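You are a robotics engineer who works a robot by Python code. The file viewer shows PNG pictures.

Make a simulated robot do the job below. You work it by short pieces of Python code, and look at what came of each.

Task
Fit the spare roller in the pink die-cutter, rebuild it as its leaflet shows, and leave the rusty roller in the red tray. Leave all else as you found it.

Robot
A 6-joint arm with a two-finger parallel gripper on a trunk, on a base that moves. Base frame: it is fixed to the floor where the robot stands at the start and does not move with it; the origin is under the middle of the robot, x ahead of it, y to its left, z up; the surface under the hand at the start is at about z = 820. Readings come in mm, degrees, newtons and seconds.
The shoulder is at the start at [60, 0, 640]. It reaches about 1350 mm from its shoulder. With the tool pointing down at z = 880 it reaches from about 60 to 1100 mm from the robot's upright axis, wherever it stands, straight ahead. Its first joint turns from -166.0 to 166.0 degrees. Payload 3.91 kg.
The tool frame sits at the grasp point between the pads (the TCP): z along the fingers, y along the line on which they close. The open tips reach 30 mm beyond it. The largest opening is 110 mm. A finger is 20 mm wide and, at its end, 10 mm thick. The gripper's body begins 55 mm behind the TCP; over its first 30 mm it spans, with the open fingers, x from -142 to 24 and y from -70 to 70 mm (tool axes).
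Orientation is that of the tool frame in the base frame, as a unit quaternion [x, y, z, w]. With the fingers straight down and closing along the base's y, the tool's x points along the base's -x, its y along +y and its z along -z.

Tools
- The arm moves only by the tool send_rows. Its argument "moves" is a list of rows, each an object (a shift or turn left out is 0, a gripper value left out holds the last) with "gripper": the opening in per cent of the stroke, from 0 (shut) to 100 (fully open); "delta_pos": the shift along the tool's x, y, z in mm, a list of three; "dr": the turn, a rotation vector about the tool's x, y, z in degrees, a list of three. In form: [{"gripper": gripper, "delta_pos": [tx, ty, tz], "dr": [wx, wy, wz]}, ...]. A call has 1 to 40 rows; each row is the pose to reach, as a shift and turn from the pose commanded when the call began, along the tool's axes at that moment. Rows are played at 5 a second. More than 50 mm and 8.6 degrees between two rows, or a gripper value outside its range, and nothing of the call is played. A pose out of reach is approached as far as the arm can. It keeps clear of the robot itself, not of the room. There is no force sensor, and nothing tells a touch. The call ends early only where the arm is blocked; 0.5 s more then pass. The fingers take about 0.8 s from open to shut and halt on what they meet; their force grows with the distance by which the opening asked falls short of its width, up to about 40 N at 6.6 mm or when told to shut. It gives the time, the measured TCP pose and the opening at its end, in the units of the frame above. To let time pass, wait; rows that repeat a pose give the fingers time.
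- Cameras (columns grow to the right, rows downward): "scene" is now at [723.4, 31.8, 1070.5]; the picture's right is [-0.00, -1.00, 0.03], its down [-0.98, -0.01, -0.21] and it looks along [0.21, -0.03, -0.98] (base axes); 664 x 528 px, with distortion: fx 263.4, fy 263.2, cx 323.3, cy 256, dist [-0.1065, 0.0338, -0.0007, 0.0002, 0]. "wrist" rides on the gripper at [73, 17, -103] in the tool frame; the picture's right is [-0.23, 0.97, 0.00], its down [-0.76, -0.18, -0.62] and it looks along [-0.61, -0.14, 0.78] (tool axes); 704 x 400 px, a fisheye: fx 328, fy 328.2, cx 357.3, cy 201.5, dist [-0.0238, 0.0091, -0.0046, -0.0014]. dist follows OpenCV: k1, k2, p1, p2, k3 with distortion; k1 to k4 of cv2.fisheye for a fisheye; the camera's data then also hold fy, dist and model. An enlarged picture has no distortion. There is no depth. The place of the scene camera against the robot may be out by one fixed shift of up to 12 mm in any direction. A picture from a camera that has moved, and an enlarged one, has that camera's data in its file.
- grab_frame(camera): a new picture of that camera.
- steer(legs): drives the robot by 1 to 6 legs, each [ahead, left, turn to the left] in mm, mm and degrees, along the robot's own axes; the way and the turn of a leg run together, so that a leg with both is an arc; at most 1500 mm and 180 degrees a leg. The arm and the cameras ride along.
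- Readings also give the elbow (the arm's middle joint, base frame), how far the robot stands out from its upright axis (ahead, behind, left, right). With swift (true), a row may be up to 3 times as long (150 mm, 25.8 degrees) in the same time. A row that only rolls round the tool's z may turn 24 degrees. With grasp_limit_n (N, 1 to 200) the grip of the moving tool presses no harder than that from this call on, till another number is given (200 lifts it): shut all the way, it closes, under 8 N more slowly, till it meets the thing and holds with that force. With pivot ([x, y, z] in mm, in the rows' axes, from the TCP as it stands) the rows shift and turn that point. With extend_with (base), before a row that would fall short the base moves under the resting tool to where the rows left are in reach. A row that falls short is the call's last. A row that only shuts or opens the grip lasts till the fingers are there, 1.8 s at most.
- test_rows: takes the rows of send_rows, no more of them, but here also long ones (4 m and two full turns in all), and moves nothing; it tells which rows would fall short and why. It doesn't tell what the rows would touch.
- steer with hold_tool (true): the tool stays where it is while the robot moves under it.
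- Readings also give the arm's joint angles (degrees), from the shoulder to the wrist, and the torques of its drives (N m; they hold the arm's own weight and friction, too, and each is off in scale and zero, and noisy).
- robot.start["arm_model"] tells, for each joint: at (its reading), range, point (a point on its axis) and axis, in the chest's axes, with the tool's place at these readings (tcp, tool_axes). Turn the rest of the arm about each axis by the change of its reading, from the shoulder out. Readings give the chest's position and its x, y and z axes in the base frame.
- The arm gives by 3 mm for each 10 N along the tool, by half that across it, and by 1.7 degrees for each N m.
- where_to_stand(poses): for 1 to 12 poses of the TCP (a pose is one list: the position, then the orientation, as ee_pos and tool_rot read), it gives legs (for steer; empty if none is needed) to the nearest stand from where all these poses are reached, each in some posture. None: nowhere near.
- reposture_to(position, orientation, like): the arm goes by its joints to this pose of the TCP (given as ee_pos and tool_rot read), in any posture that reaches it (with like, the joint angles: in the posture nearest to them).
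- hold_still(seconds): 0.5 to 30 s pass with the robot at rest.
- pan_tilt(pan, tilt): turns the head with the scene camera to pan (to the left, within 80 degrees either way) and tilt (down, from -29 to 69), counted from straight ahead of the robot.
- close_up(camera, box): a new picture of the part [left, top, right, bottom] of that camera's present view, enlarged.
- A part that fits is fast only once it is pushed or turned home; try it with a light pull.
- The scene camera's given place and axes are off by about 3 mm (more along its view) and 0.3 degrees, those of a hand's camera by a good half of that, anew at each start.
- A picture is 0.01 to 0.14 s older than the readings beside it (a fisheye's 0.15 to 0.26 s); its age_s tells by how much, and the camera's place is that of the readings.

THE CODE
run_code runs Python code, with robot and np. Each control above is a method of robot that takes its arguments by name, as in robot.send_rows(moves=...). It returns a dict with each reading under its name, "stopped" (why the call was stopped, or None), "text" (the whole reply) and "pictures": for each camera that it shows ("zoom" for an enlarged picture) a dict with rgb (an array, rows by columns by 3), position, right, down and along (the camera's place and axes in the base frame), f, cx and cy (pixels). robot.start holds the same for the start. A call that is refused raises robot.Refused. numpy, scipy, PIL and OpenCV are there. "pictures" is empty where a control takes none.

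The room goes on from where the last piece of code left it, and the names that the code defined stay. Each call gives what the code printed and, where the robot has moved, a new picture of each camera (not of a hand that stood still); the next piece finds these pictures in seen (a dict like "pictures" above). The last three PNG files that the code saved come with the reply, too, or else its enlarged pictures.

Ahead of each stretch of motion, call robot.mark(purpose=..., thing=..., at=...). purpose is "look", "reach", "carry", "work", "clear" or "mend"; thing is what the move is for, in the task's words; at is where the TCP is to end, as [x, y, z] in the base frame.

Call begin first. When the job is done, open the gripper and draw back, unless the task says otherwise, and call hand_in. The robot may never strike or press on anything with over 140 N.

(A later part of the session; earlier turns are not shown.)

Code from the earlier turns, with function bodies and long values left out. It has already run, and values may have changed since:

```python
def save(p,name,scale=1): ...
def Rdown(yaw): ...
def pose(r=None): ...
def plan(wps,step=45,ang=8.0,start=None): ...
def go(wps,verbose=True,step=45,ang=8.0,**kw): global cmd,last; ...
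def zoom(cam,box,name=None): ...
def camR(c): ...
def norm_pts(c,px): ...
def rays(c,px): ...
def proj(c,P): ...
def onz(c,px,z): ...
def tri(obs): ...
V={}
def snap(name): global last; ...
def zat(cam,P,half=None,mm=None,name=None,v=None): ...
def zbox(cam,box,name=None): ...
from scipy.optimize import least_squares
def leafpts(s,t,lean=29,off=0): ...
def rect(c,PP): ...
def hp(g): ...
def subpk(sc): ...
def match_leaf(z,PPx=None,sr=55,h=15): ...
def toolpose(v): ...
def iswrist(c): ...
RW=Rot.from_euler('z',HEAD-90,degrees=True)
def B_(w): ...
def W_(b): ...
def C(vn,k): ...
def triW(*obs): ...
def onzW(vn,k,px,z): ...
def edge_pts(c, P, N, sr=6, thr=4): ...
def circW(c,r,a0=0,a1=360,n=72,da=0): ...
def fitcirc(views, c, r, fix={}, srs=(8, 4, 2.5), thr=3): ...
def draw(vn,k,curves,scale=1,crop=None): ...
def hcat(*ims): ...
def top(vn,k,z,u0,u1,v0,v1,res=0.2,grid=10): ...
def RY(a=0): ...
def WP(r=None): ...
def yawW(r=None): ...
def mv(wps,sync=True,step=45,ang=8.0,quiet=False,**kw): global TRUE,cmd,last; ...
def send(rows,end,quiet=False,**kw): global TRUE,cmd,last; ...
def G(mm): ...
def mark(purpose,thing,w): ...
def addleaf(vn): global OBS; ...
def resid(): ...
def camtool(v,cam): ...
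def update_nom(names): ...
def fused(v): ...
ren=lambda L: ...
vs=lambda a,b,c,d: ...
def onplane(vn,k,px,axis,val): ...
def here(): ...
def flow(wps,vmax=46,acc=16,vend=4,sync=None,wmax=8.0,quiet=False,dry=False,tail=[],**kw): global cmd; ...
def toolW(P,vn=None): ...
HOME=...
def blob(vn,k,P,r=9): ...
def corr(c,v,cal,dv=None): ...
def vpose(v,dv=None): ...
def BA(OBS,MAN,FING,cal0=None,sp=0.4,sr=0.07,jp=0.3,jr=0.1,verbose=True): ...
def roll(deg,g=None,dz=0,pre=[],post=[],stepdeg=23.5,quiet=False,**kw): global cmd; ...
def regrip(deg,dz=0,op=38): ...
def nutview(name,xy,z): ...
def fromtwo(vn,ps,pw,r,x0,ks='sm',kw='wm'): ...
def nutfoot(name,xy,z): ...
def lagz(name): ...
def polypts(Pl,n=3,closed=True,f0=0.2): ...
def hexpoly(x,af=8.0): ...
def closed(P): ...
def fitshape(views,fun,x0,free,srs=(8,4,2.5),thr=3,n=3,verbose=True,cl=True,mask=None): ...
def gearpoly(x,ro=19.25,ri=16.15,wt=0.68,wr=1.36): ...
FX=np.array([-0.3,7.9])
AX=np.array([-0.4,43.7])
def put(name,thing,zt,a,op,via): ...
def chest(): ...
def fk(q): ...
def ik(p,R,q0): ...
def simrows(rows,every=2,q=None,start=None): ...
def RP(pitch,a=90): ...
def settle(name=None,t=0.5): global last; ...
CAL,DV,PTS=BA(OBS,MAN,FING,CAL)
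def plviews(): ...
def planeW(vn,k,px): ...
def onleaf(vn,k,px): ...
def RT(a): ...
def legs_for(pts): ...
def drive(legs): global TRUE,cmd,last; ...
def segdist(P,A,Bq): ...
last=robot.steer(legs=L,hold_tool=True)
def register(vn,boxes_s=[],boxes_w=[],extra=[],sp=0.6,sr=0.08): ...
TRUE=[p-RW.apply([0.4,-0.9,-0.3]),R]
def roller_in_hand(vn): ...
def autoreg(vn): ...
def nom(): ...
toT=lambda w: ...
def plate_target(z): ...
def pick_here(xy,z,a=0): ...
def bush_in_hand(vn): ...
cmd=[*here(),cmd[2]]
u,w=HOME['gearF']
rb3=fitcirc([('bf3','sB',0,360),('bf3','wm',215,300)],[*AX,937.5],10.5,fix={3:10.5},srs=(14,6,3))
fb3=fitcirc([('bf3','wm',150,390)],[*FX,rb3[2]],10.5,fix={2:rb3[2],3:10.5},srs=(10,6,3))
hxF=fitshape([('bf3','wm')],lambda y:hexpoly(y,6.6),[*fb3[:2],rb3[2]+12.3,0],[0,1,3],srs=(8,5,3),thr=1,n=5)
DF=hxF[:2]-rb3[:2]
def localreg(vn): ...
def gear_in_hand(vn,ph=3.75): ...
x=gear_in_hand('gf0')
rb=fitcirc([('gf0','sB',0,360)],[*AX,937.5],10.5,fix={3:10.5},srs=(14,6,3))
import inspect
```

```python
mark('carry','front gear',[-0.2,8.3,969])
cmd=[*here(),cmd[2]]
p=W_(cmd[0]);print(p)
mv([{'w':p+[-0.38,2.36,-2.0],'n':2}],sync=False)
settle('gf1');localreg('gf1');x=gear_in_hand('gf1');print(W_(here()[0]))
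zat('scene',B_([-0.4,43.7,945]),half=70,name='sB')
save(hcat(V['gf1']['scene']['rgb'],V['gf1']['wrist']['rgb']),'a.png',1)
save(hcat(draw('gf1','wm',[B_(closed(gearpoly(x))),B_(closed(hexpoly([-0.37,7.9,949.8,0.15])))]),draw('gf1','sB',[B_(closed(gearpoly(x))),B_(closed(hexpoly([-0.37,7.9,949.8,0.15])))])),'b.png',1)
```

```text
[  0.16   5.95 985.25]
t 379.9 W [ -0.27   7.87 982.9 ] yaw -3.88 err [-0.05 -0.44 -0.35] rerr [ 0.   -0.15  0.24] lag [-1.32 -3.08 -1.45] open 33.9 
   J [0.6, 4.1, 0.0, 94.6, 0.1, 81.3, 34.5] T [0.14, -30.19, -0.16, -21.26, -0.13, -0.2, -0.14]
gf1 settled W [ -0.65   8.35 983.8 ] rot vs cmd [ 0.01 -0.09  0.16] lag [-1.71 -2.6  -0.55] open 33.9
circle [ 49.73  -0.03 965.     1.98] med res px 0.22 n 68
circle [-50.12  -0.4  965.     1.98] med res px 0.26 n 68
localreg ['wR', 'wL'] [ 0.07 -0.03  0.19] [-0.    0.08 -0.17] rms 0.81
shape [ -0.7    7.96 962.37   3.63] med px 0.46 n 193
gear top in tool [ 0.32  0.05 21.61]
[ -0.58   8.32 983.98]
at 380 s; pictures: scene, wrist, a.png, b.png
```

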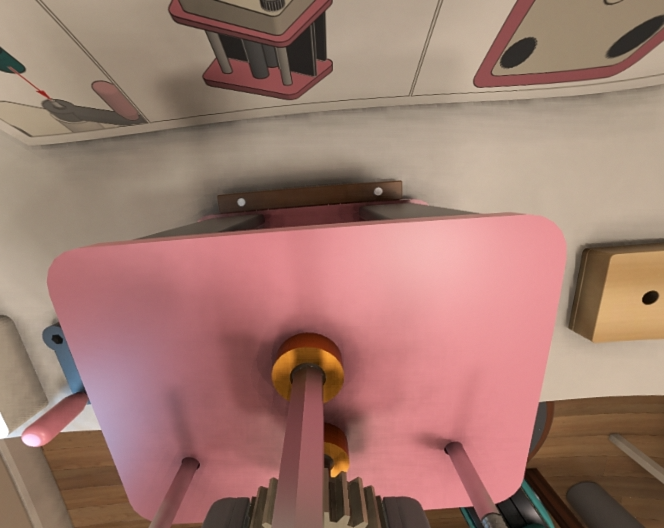

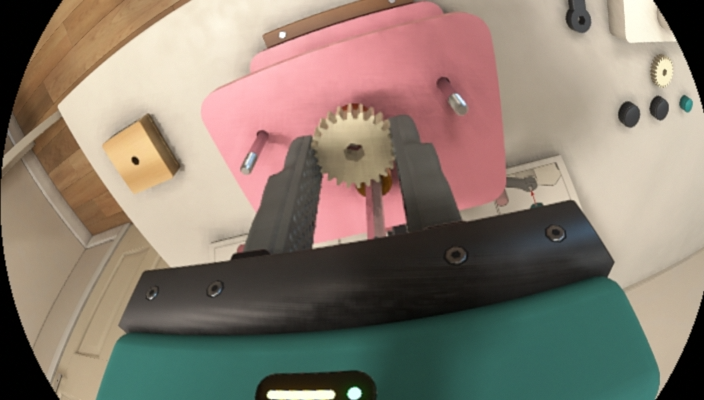

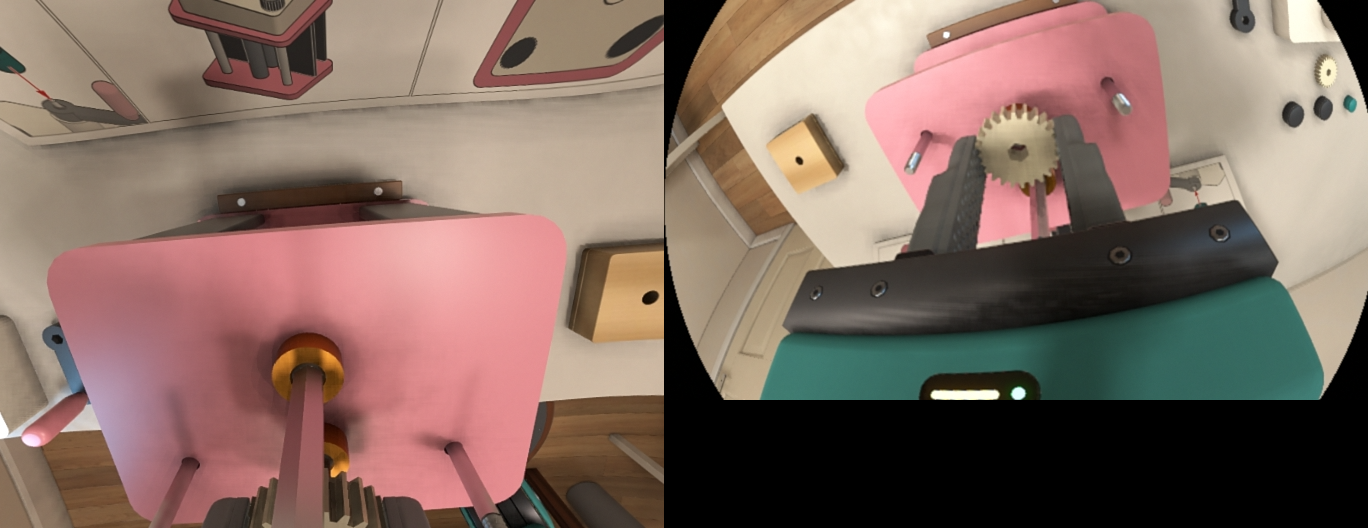

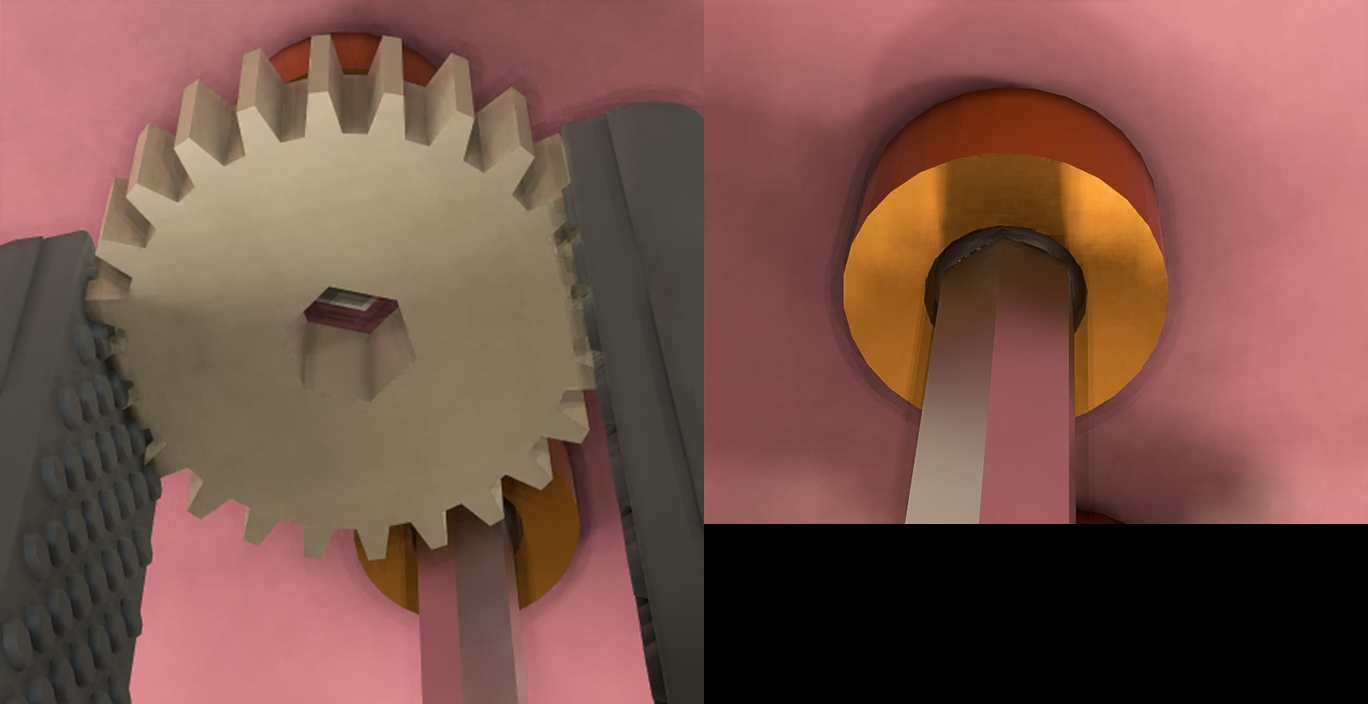

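```python
cmd=[*here(),cmd[2]];p=W_(cmd[0])
mv([{'w':p+[0.33,-0.06,-1.5],'n':1},{'w':p+[0.33,-0.06,-6.5],'n':4}],sync=False)
settle('gf2');localreg('gf2');x=gear_in_hand('gf2');print(W_(here()[0]))
save(draw('gf2','wm',[]),'b.png',1)
```

```text
t 381.7 W [  0.28   8.32 976.4 ] yaw -3.88 err [ 0.54  0.06 -1.08] rerr [-0.01 -0.14  0.26] lag [-1.13 -2.59 -1.45] open 33.9 
   J [0.6, 4.1, 0.0, 95.2, 0.1, 80.6, 34.4] T [0.04, -30.97, -0.12, -20.79, -0.15, -0.26, -0.06]
gf2 settled W [  0.18   8.54 977.  ] rot vs cmd [ 0.03 -0.14  0.16] lag [-1.23 -2.37 -0.85] open 33.9
circle [ 50.13   0.02 965.     1.98] med res px 0.24 n 68
circle [-49.93  -0.37 965.     1.98] med res px 0.24 n 68
localreg ['wR', 'wL'] [-0.17  0.05 -0.06] [ 0.    0.09 -0.18] rms 0.83
shape [ -0.06   8.25 955.25   3.61] med px 0.44 n 195
gear top in tool [ 0.31  0.02 21.69]
[  0.01   8.59 976.94]
at 382 s; pictures: scene, wrist, b.png
```

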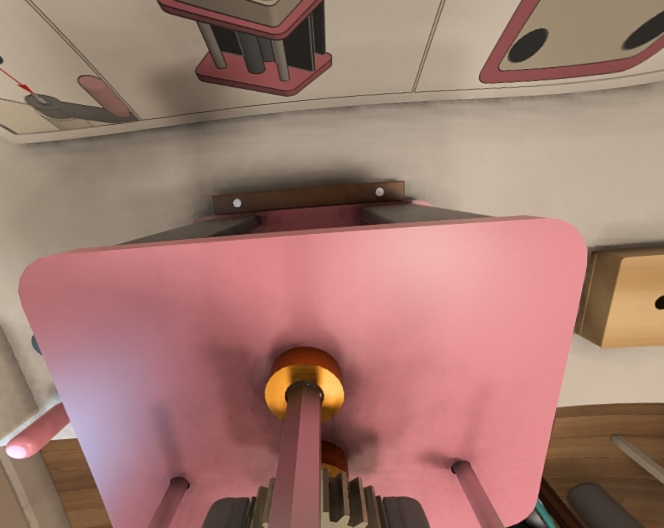

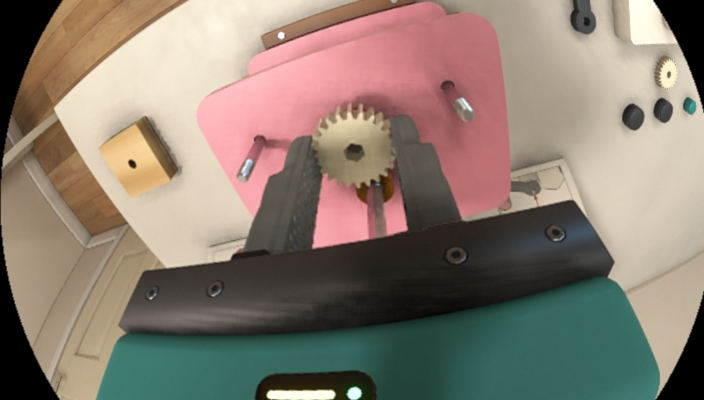

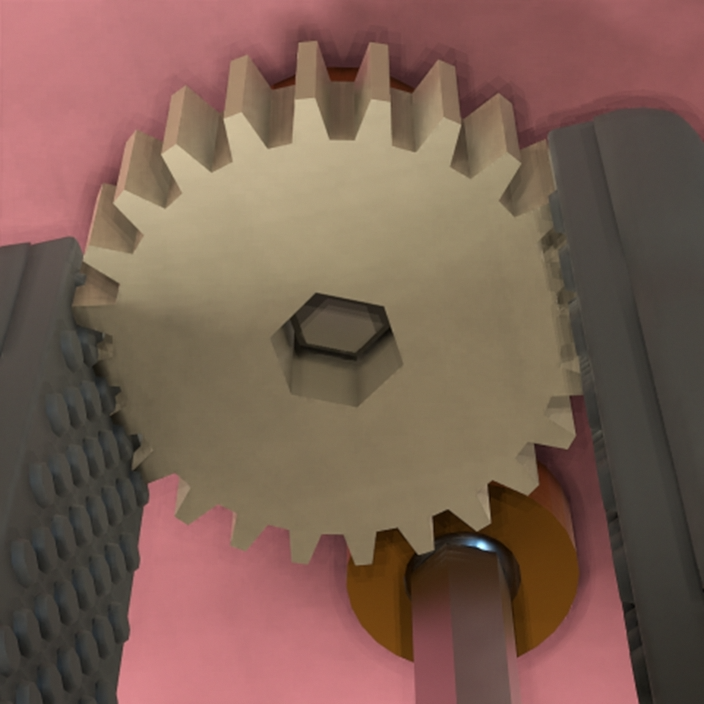

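```python
p=W_(cmd[0])
mv([{'w':p+[-0.2,-0.2,-6],'n':2},{'w':p+[-0.2,-0.2,-8.6],'n':2}],sync=False)
settle('gf3');localreg('gf3');x=gear_in_hand('gf3');print(W_(here()[0]),last['joint torques'])
save(draw('gf3','wm',[]),'b.png',1)
```

```text
t 383.2 W [  0.13   8.57 969.6 ] yaw -3.88 err [0.58 0.51 0.72] rerr [-0.01 -0.14  0.26] lag [-1.12 -2.16  0.35] open 33.9 
   J [0.6, 4.2, 0.0, 95.9, 0.1, 79.8, 34.5] T [-0.13, -29.05, -0.34, -20.31, 0.0, -0.21, -0.15]
gf3 settled W [  0.02   8.81 969.54] rot vs cmd [-0.04 -0.14  0.19] lag [-1.22 -1.92  0.29] open 33.9
circle [ 50.46   0.15 965.     1.98] med res px 0.21 n 69
circle [-49.78  -0.28 965.     1.98] med res px 0.25 n 67
localreg ['wR', 'wL'] [-0.37  0.05 -0.24] [ 0.    0.11 -0.19] rms 0.93
shape [ -0.44   8.5  947.67   3.64] med px 0.48 n 192
gear top in tool [ 0.32  0.03 21.63]
[ -0.35   8.86 969.3 ] [-0.26, -28.25, -0.17, -20.03, -0.09, -0.27, -0.09]
at 384 s; pictures: scene, wrist, b.png
```

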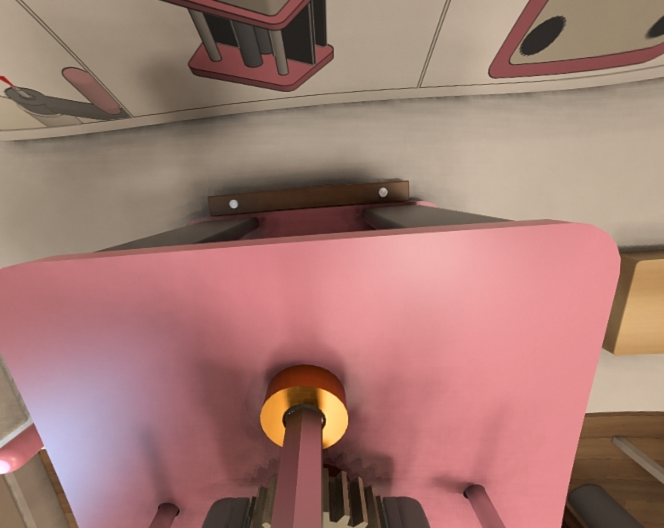

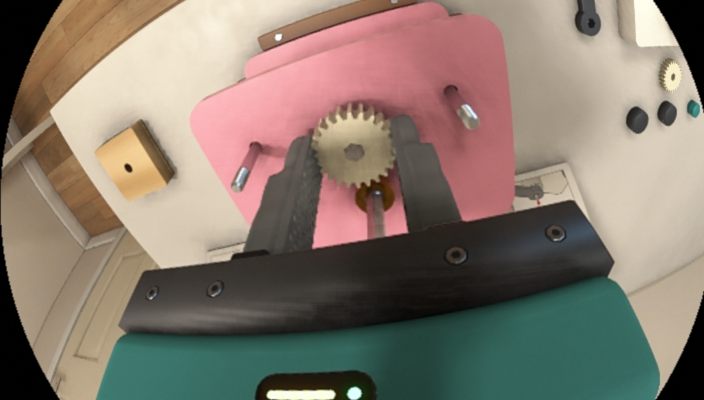

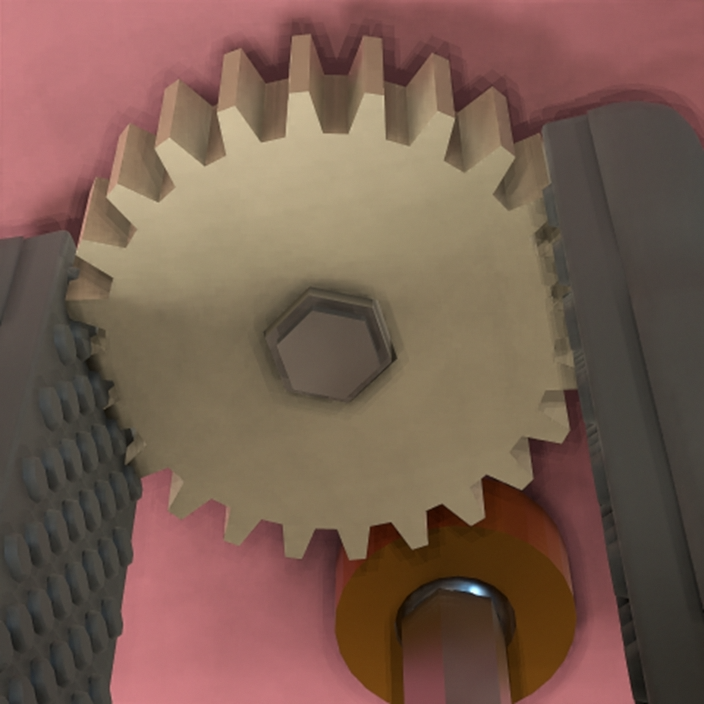

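```python
mark('clear','front gear',[0,8.5,1005])
p=W_(here()[0])
cmd=[*nom(),cmd[2]]
mv([{'g':G(47)}],sync=False,quiet=True)
mark('reach','second gear',[-340.8,61.8,851.7])
p=W_(cmd[0])
flow([{'w':[p[0],p[1],995]},{'w':[-40,8,1018]},{'w':[-170,20,1010]},{'w':[-325,58,925]},{'w':[-340.8,61.8,876],'a':-3.75}],vend=3)
settle('gb0')
zat('wrist',B_([-340.8,61.8,829.7]),half=48,name='wm');zat('scene',B_([-340.8,61.8,829.7]),half=75,name='sm')
x=fitshape([('gb0','wm'),('gb0','sm')],gearpoly,[-340.8,61.8,829.9,3.8],[0,1,2,3],srs=(14,6,3))
save(hcat(draw('gb0','wm',[B_(closed(gearpoly(x)))]),draw('gb0','sm',[B_(closed(gearpoly(x)))])),'b.png',1)
```

```text
t 387.9 W [-342.12   59.27  875.7 ] yaw -3.88 err [-1.32 -2.53 -0.3 ] rerr [-0.2  -0.16 -0.13] lag [-2.32 -4.33 -0.6 ] open 46.8 
   J [-16.8, 31.1, 0.0, 67.7, 0.1, 81.0, 51.8] T [0.52, -57.83, -0.11, -20.64, -0.11, -0.12, -0.14]
gb0 settled W [-341.12   61.07  874.84] rot vs cmd [-0.16 -0.07 -0.24] lag [-1.32 -2.53 -1.46] open 46.8
shape [-339.86   62.27  829.95    3.75] med px 0.49 n 533
at 388 s; pictures: scene, wrist, b.png
```

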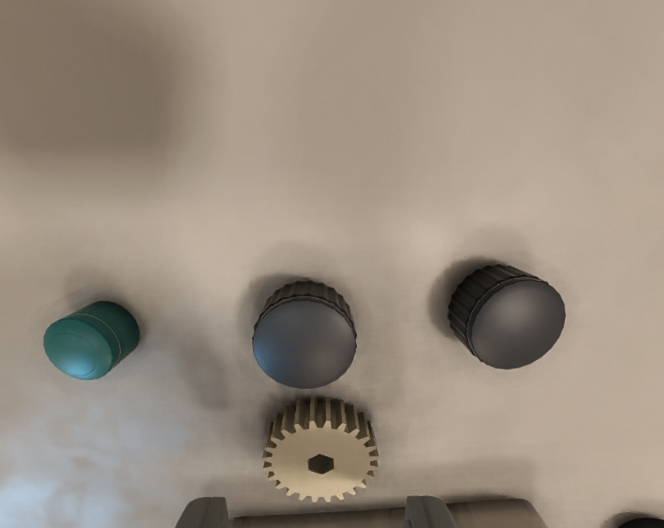

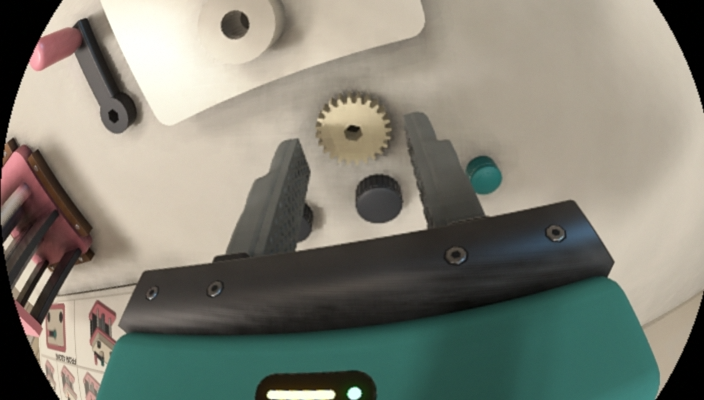

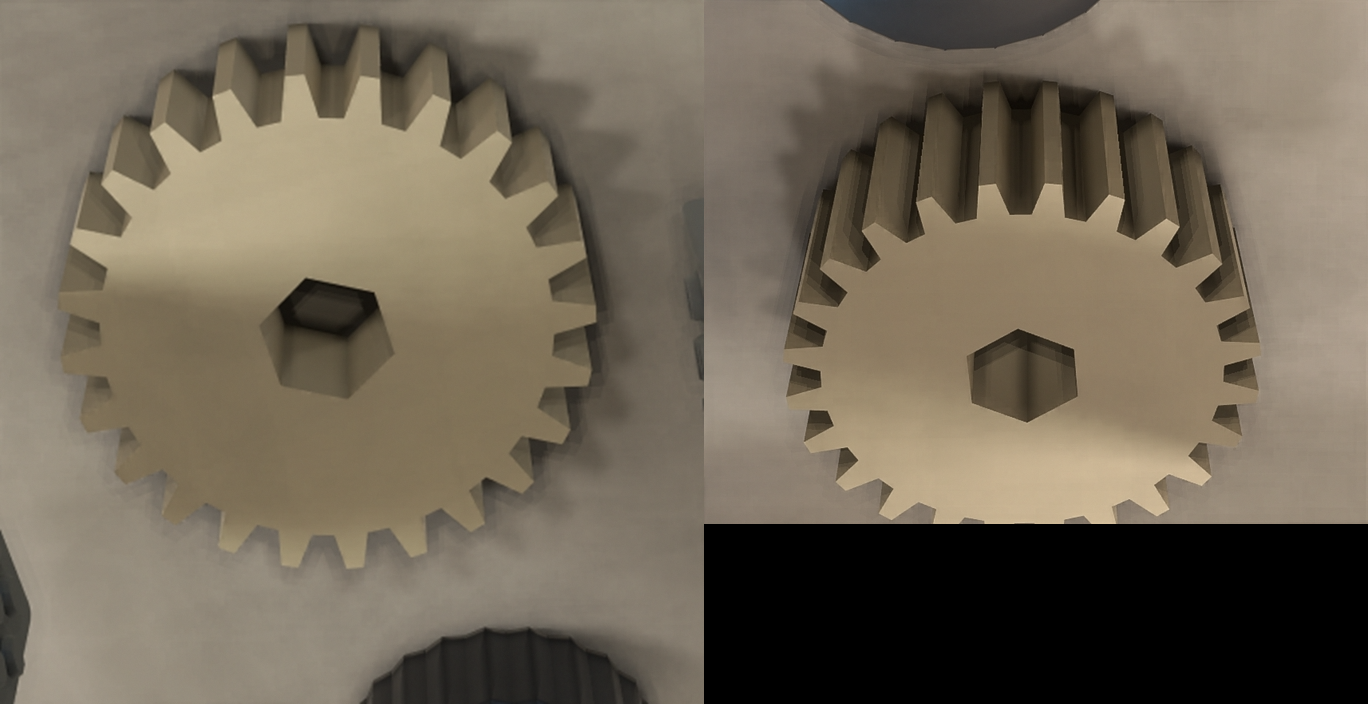

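```python
pick_here(x[:2],851.7,-3.75)
mark('carry','second gear',[-0.4,43.7,969])
flow([{'w':[x[0],x[1],885]},{'w':[-310,58,965]},{'w':[-170,48,1040]},{'w':[-30,43.7,1042]},{'w':[-0.6,43.7,1030]}],sync=nom(),vend=3)
settle('gb1');localreg('gb1');x=gear_in_hand('gb1');print(W_(here()[0]))
zat('scene',B_([-0.4,43.7,985]),half=70,name='sB')
save(hcat(draw('gb1','wm',[closed(gearpoly(x)),circW([-0.65,43.45,991.9],2.5)]),draw('gb1','sB',[closed(gearpoly(x)),circW([-0.65,43.45,991.9],2.5)])),'b.png',1)
```

```text
gripped 34.0 [-338.95   63.14  852.3 ]
t 393.7 W [  -0.32   45.09 1029.  ] yaw -3.41 err [ 0.28  1.39 -1.  ] rerr [-0.05 -0.05  0.1 ] lag [-0.72 -0.41 -1.3 ] open 34.0 
   J [2.1, 6.9, 0.0, 86.4, 0.0, 86.5, 32.4] T [-0.73, -34.2, 0.03, -20.74, -0.01, -0.23, -0.07]
gb1 settled W [  -0.88   43.22 1029.05] rot vs cmd [-0.1   0.    0.01] lag [-1.28 -2.28 -1.25] open 34.0
circle [ 49.89  -0.17 965.     1.98] med res px 0.24 n 72
circle [ 50.12   0.16 965.     1.98] med res px 0.22 n 63
circle [-50.07  -0.48 965.     1.98] med res px 0.25 n 69
circle [-49.86  -0.1  965.     1.98] med res px 0.23 n 71
localreg ['wR', 'sR', 'wL', 'sL'] [-0.02  0.08  0.19] [ 0.04  0.02 -0.21] rms 1.96
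shape [  -1.05   42.91 1007.61    3.58] med px 0.49 n 191
gear top in tool [ 0.44  0.1  21.63]
[  -0.89   43.3  1029.24]
at 394 s; pictures: scene, wrist, b.png
```

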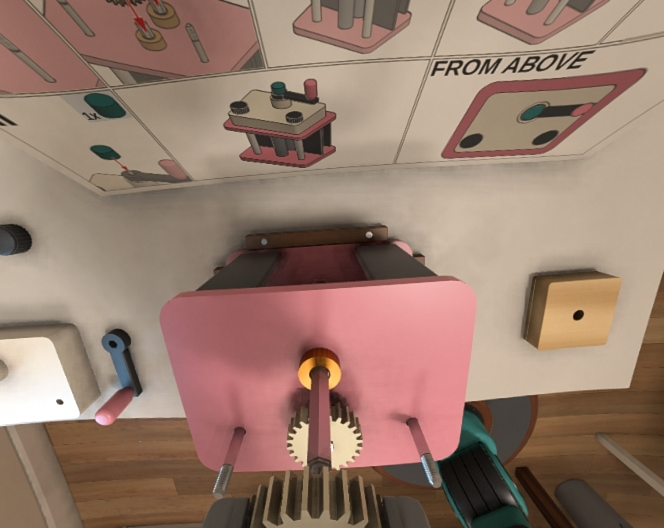

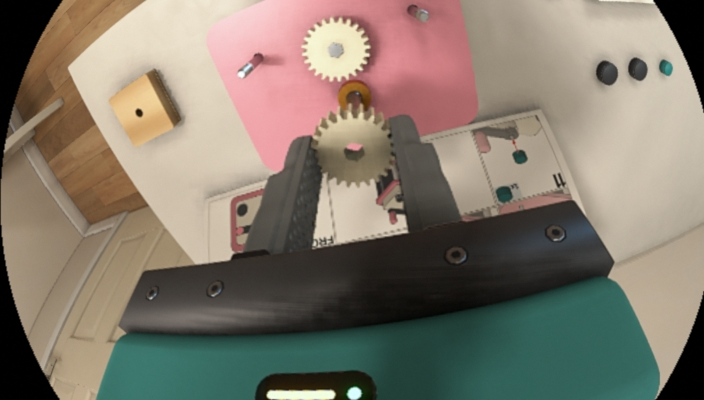

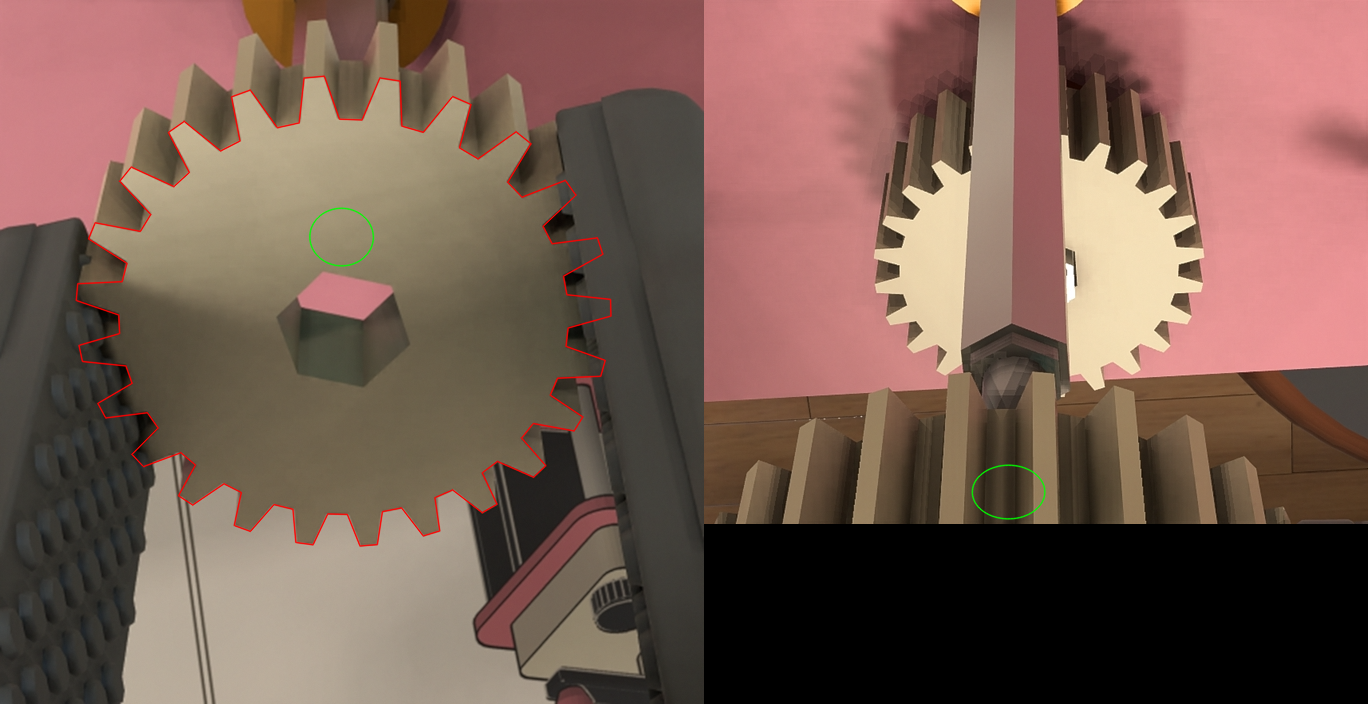

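```python
zat('wrist',B_([-0.3,8,947.6]),half=50,name='wF')
xf=fitshape([('gb1','wF')],gearpoly,[-0.37,8.1,947.6,3.7],[0,1,3],srs=(10,5,3))
cmd=[*here(),cmd[2]];p=W_(cmd[0])
mv([{'w':p+[0.45,0.6,-4],'n':2},{'w':p+[0.45,0.6,-11],'n':3}],sync=False)
settle('gb2');localreg('gb2');x=gear_in_hand('gb2');print(W_(here()[0]))
zat('scene',B_([-0.4,43.7,975]),half=70,name='sB')
zat('wrist',B_(x[:3]),half=20,name='wh')
save(hcat(draw('gb2','wh',[closed(hexpoly([x[0],x[1],x[2],x[3]-3.75],8.5)),circW([-0.65,43.45,991.9],2.5)]),draw('gb2','sB',[closed(hexpoly([-0.5,43.6,983.5,0])),closed(hexpoly([-0.5,43.6,960,0]))])),'b.png',1)
```

```text
shape [ -0.51   8.33 947.6    3.6 ] med px 0.26 n 287
t 395.8 W [  -0.92   44.15 1018.3 ] yaw -3.41 err [-0.48  0.24  0.06] rerr [ 0.01 -0.07  0.29] lag [-1.77 -1.97 -1.  ] open 34.0 
   J [2.1, 6.9, 0.0, 87.5, 0.0, 85.4, 32.5] T [-0.47, -33.65, -0.06, -20.77, -0.1, -0.24, -0.06]
gb2 settled W [  -0.9    43.82 1018.48] rot vs cmd [-0.06 -0.01  0.23] lag [-1.75 -2.29 -0.82] open 34.0
circle [ 49.87   0.08 965.     1.98] med res px 0.24 n 72
circle [ 50.04   0.23 965.     1.98] med res px 0.23 n 67
circle [-50.15  -0.25 965.     1.98] med res px 0.25 n 66
localreg ['wR', 'sR', 'wL'] [-0.09 -0.09 -0.08] [ 0.02 -0.17 -0.25] rms 1.65
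shape [ -1.05  43.36 996.66   3.61] med px 0.47 n 190
gear top in tool [ 0.41  0.06 21.74]
[  -0.99   43.73 1018.41]
at 396 s; pictures: scene, wrist, b.png
```

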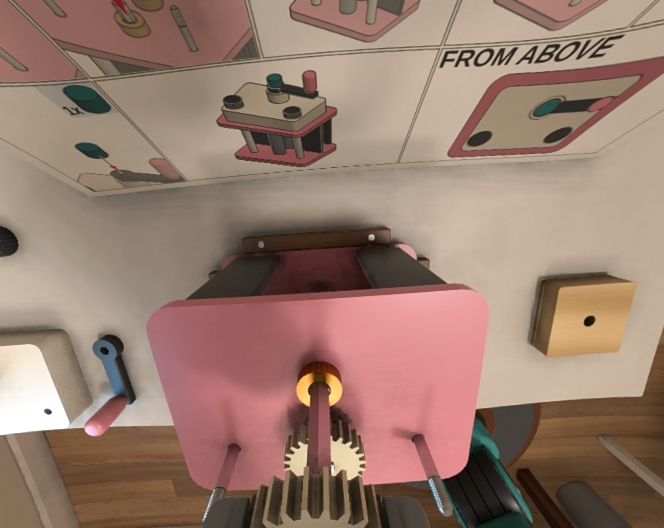

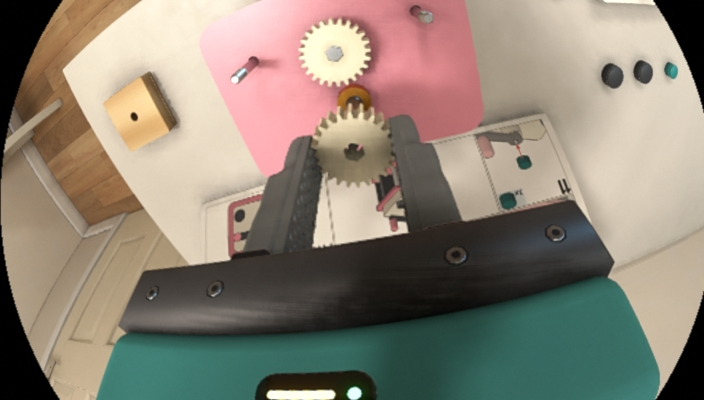

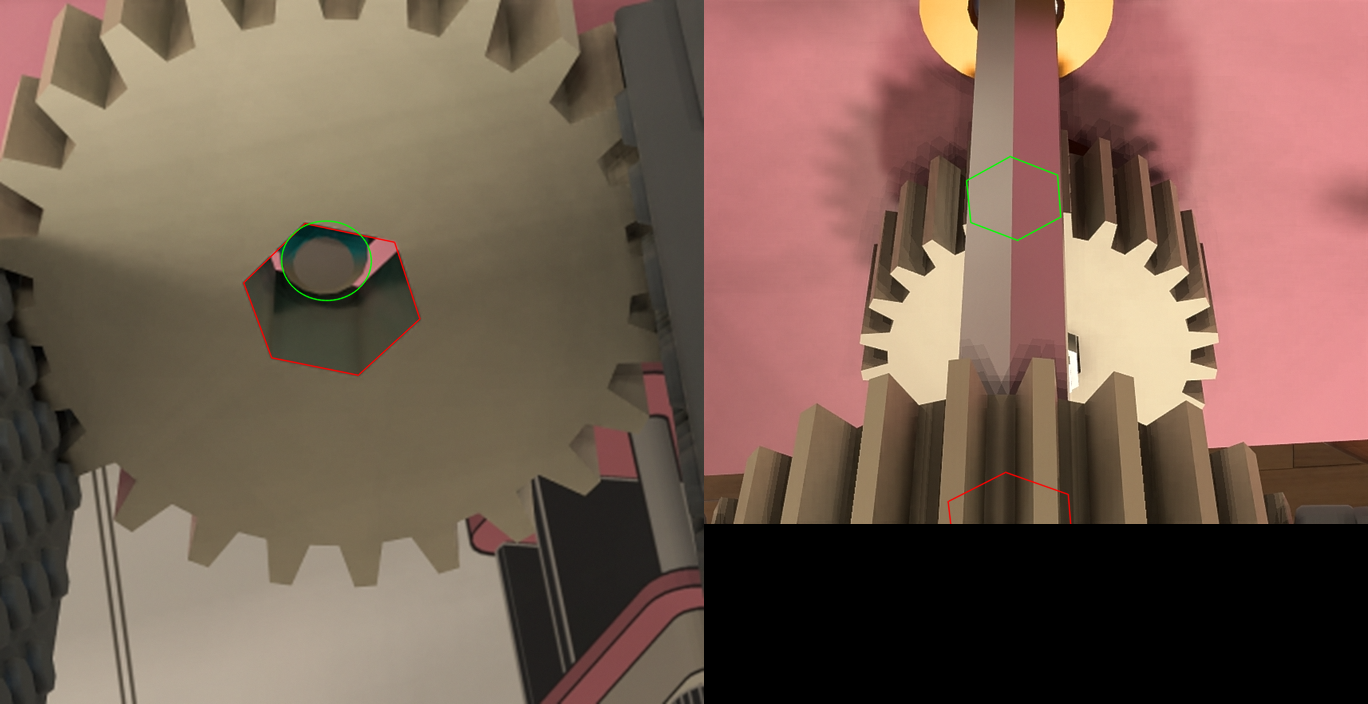

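```python
cmd=[*here(),cmd[2]];p=W_(cmd[0])
mv([{'w':p+[0.5,0.3,-1.5],'n':1},{'w':p+[0.5,0.3,-7.5],'n':4}],sync=False)
settle('gb3');localreg('gb3');x=gear_in_hand('gb3');print(W_(here()[0]))
save(draw('gb3','wm',[]),'b.png',1)
```

```text
t 397.6 W [  -0.42   46.43 1011.9 ] yaw -3.41 err [0.08 2.39 0.99] rerr [0.02 0.22 0.32] lag [-1.75 -0.    0.1 ] open 34.0 
   J [2.2, 6.9, 0.0, 88.3, 0.1, 84.6, 32.4] T [0.23, -33.77, -0.17, -20.86, -0.09, -0.26, -0.13]
gb3 settled W [   0.05   45.23 1011.31] rot vs cmd [0.01 0.18 0.27] lag [-1.28 -1.19 -0.49] open 34.0
circle [ 49.66  -0.08 965.     1.98] med res px 0.85 n 33
circle [-50.14   0.67 965.     1.98] med res px 0.27 n 71
localreg ['wR', 'wL'] [-0.31 -0.48  0.21] [-0.01 -0.05  0.35] rms 1.52
shape [ -0.36  44.39 989.75   4.2 ] med px 0.48 n 194
gear top in tool [ 0.39  0.06 21.78]
[  -0.26   44.75 1011.52]
at 398 s; pictures: scene, wrist, b.png
```

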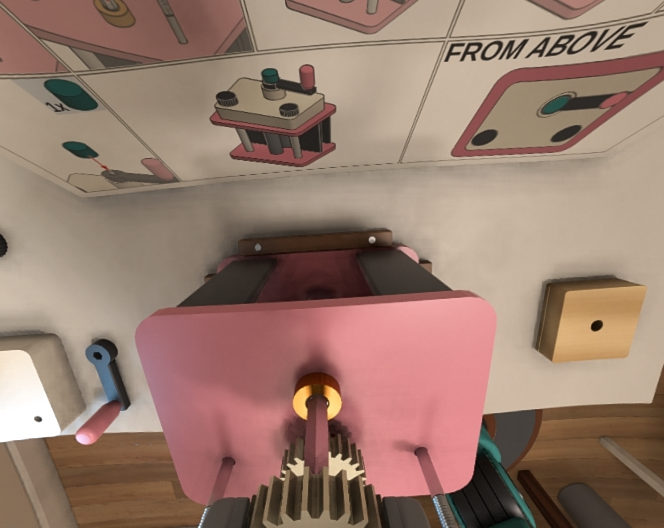

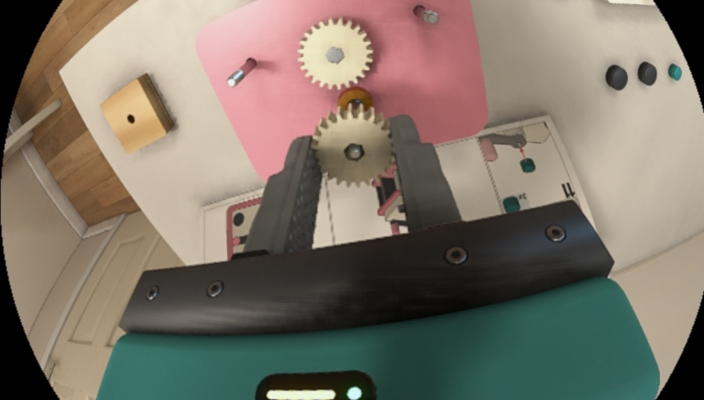

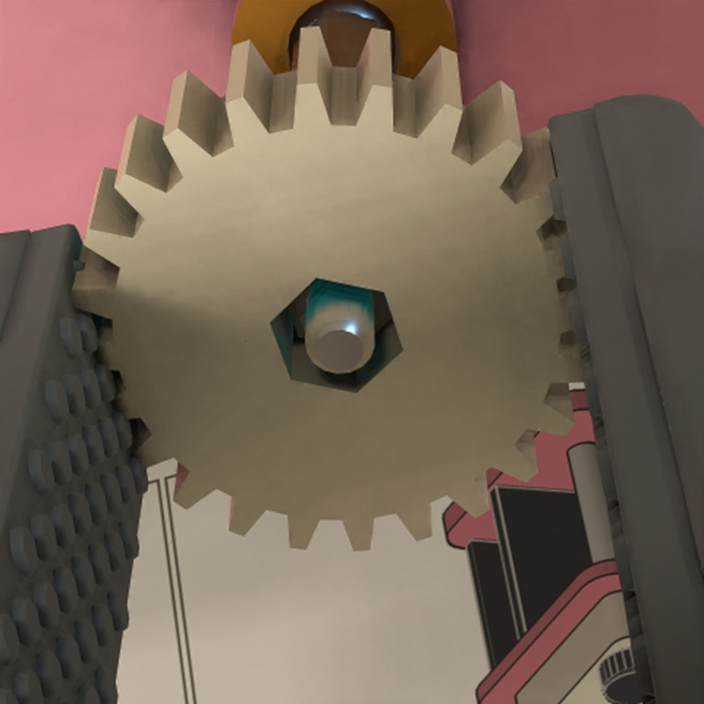

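```python
p=W_(cmd[0]);print(p)
flow([{'w':p+[0,-0.1,-29.5]}],vmax=9,vend=2.5)
settle('gb4');localreg('gb4');x=gear_in_hand('gb4');print(W_(here()[0]))
zat('wrist',B_([-0.4,26,950]),half=60,name='wF')
xf=fitshape([('gb4','wF')],gearpoly,[-0.5,8.3,947.6,3.7],[0,1,3],srs=(10,5,3),mask=lambda k,P,y:P[:,1]<18)
xb=x.copy();xb[2]=947.6
save(draw('gb4','wF',[closed(gearpoly(xf)),closed(gearpoly(xb))]),'b.png',1)
```

```text
[  -0.49   44.03 1010.91]
t 399.6 W [  0.36  42.58 981.9 ] yaw -3.41 err [ 0.85 -1.35  0.49] rerr [0.05 0.11 0.32] lag [-0.89 -3.79 -0.4 ] open 34.0 
   J [2.1, 7.0, 0.0, 91.2, 0.0, 81.6, 32.4] T [-0.24, -33.97, -0.12, -20.78, -0.12, -0.26, -0.1]
gb4 settled W [  0.67  43.13 981.98] rot vs cmd [-0.01  0.15  0.3 ] lag [-0.58 -3.25 -0.32] open 34.0
circle [ 50.55  -0.6  965.     1.98] med res px 0.24 n 71
circle [-49.76  -0.5  965.     1.98] med res px 0.79 n 26
localreg ['wR', 'wL'] [-0.52  0.48 -0.4 ] [0.01 0.   0.03] rms 0.44
shape [  0.05  43.25 959.79   3.93] med px 0.47 n 169
gear top in tool [ 0.38  0.06 21.79]
[  0.15  43.61 981.58]
shape [ -0.3    8.03 947.6    3.88] med px 0.5 n 94
at 400 s; pictures: scene, wrist, b.png
```

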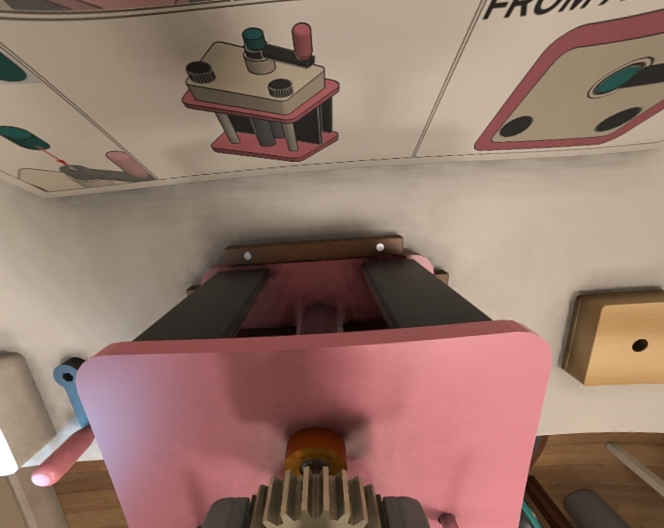

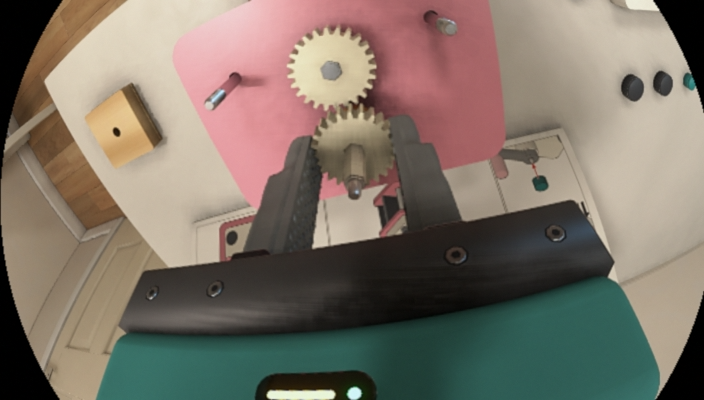

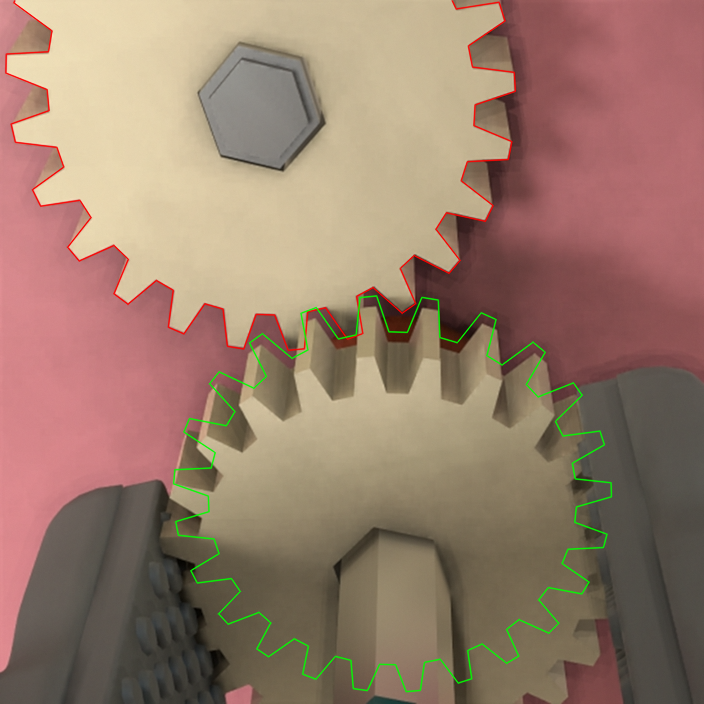

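```python
p=W_(cmd[0])
mv([{'w':p+[-0.5,0.6,-1.5],'n':1},{'w':p+[-0.5,0.6,-6],'n':3}],sync=False)
settle('gb5');x=gear_in_hand('gb5')
if last['stopped'] is None and W_(here()[0])[2]-TRUE[0][2]<0.6:
    mv([{'w':p+[-0.5,0.6,-10.5],'n':2},{'w':p+[-0.5,0.6,-13.0],'n':2}],sync=False)
    settle('gb6');x=gear_in_hand('gb6')
k='gb6' if 'gb6' in V else 'gb5'
zat('wrist',B_([-0.4,26,950]),half=60,name='wF')
xf=fitshape([(k,'wF')],gearpoly,[-0.3,8.1,947.6,3.7],[0,1,3],srs=(10,5,3),mask=lambda k,P,y:P[:,1]<18)
save(draw(k,'wF',[]),'b.png',1)
```

```text
t 401.3 W [ -0.97  44.23 975.9 ] yaw -3.41 err [ 0.02 -0.3   0.49] rerr [0.05 0.11 0.32] lag [-1.7  -2.75 -0.4 ] open 34.0 
   J [2.1, 7.1, 0.0, 91.8, 0.0, 80.9, 32.4] T [0.18, -34.12, -0.27, -20.95, -0.01, -0.31, -0.12]
gb5 settled W [ -0.53  44.41 975.79] rot vs cmd [-0.03  0.13  0.24] lag [-1.26 -2.58 -0.52] open 34.0
shape [ -0.62  44.04 954.01   3.85] med px 0.48 n 172
gear top in tool [ 0.39  0.06 21.78]
t 402.9 W [  0.52  44.66 969.4 ] yaw -3.41 err [1.51 0.12 0.99] rerr [0.05 0.11 0.32] lag [-0.19 -2.34  0.1 ] open 34.0 
   J [2.1, 7.1, 0.0, 92.4, 0.0, 80.3, 32.4] T [-0.91, -32.62, -0.23, -19.67, -0.02, -0.26, -0.08]
gb6 settled W [  0.11  44.41 969.95] rot vs cmd [-0.    0.12  0.22] lag [-0.6  -2.58  0.65] open 34.0
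shape [  0.01  44.03 948.21   3.87] med px 0.44 n 167
gear top in tool [ 0.41  0.06 21.74]
shape [  0.2    8.56 947.6    3.81] med px 0.52 n 71
at 403 s; pictures: scene, wrist, b.png
```

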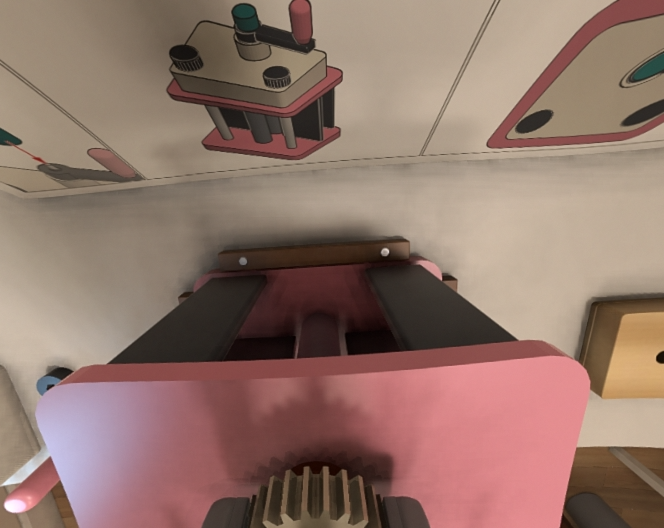

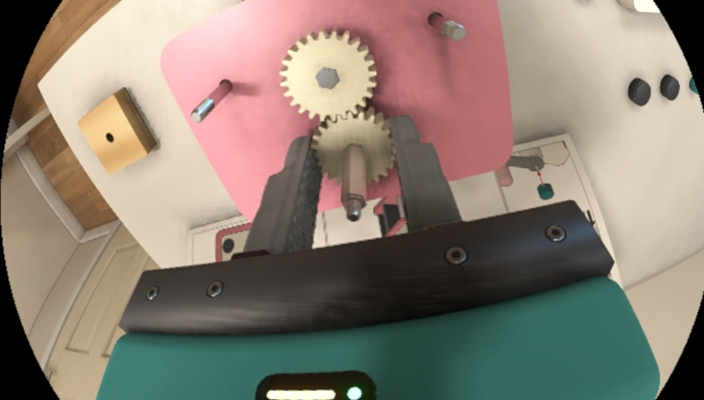

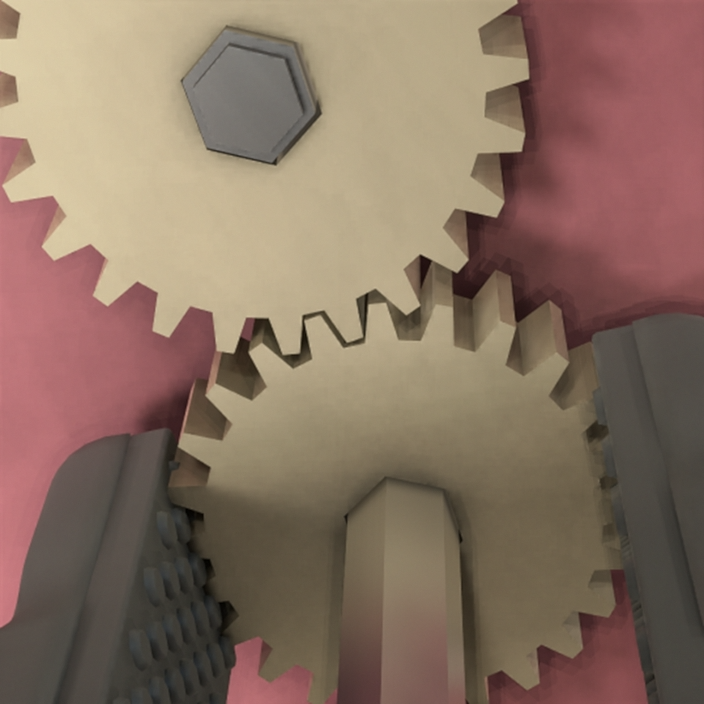

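```python
mark('clear','second gear',[-0.4,44,1030])
cmd=[*nom(),cmd[2]]
mv([{'g':G(46)}],sync=False,quiet=True)
snap('gb7');zat('wrist',B_([-0.4,26,950]),half=75,name='wF');save(draw('gb7','wF',[]),'a.png',1)
mark('reach','cover',[-320.1,-9.7,879])
p=W_(cmd[0])
flow([{'w':[p[0],p[1],1018]},{'w':[-35,40,1040]},{'w':[-170,20,1025]},{'w':[-305,-6,950]},{'w':[-320.1,-9.7,903],'a':0}],vend=3)
settle('cv0')
zat('wrist',B_([-320.1,-9.7,863.8]),half=48,name='wm');zat('scene',B_([-320.1,-9.7,863.8]),half=75,name='sm')
x=fitcirc([('cv0','wm',0,360),('cv0','sm',0,360)],[-320.1,-9.7,863.8],15,srs=(16,7,3))
save(hcat(draw('cv0','wm',[circW(x[:3],x[3])]),draw('cv0','sm',[circW(x[:3],x[3])])),'b.png',1)
```

```text
t 407.9 W [-320.89   -9.79  902.6 ] yaw -0.18 err [-0.79 -0.09 -0.4 ] rerr [ 0.06 -0.22 -0.18] lag [-1.79 -1.89 -0.7 ] open 46.0 
   J [-19.4, 24.1, 0.0, 75.9, -0.1, 79.9, 50.7] T [0.12, -50.48, -0.17, -21.15, -0.04, -0.06, -0.12]
cv0 settled W [-320.61  -10.37  902.71] rot vs cmd [ 0.03 -0.18 -0.18] lag [-1.51 -2.47 -0.59] open 46.0
circle [-319.59   -9.6   864.13   14.98] med res px 0.52 n 134
at 408 s; pictures: scene, wrist, a.png, b.png
```

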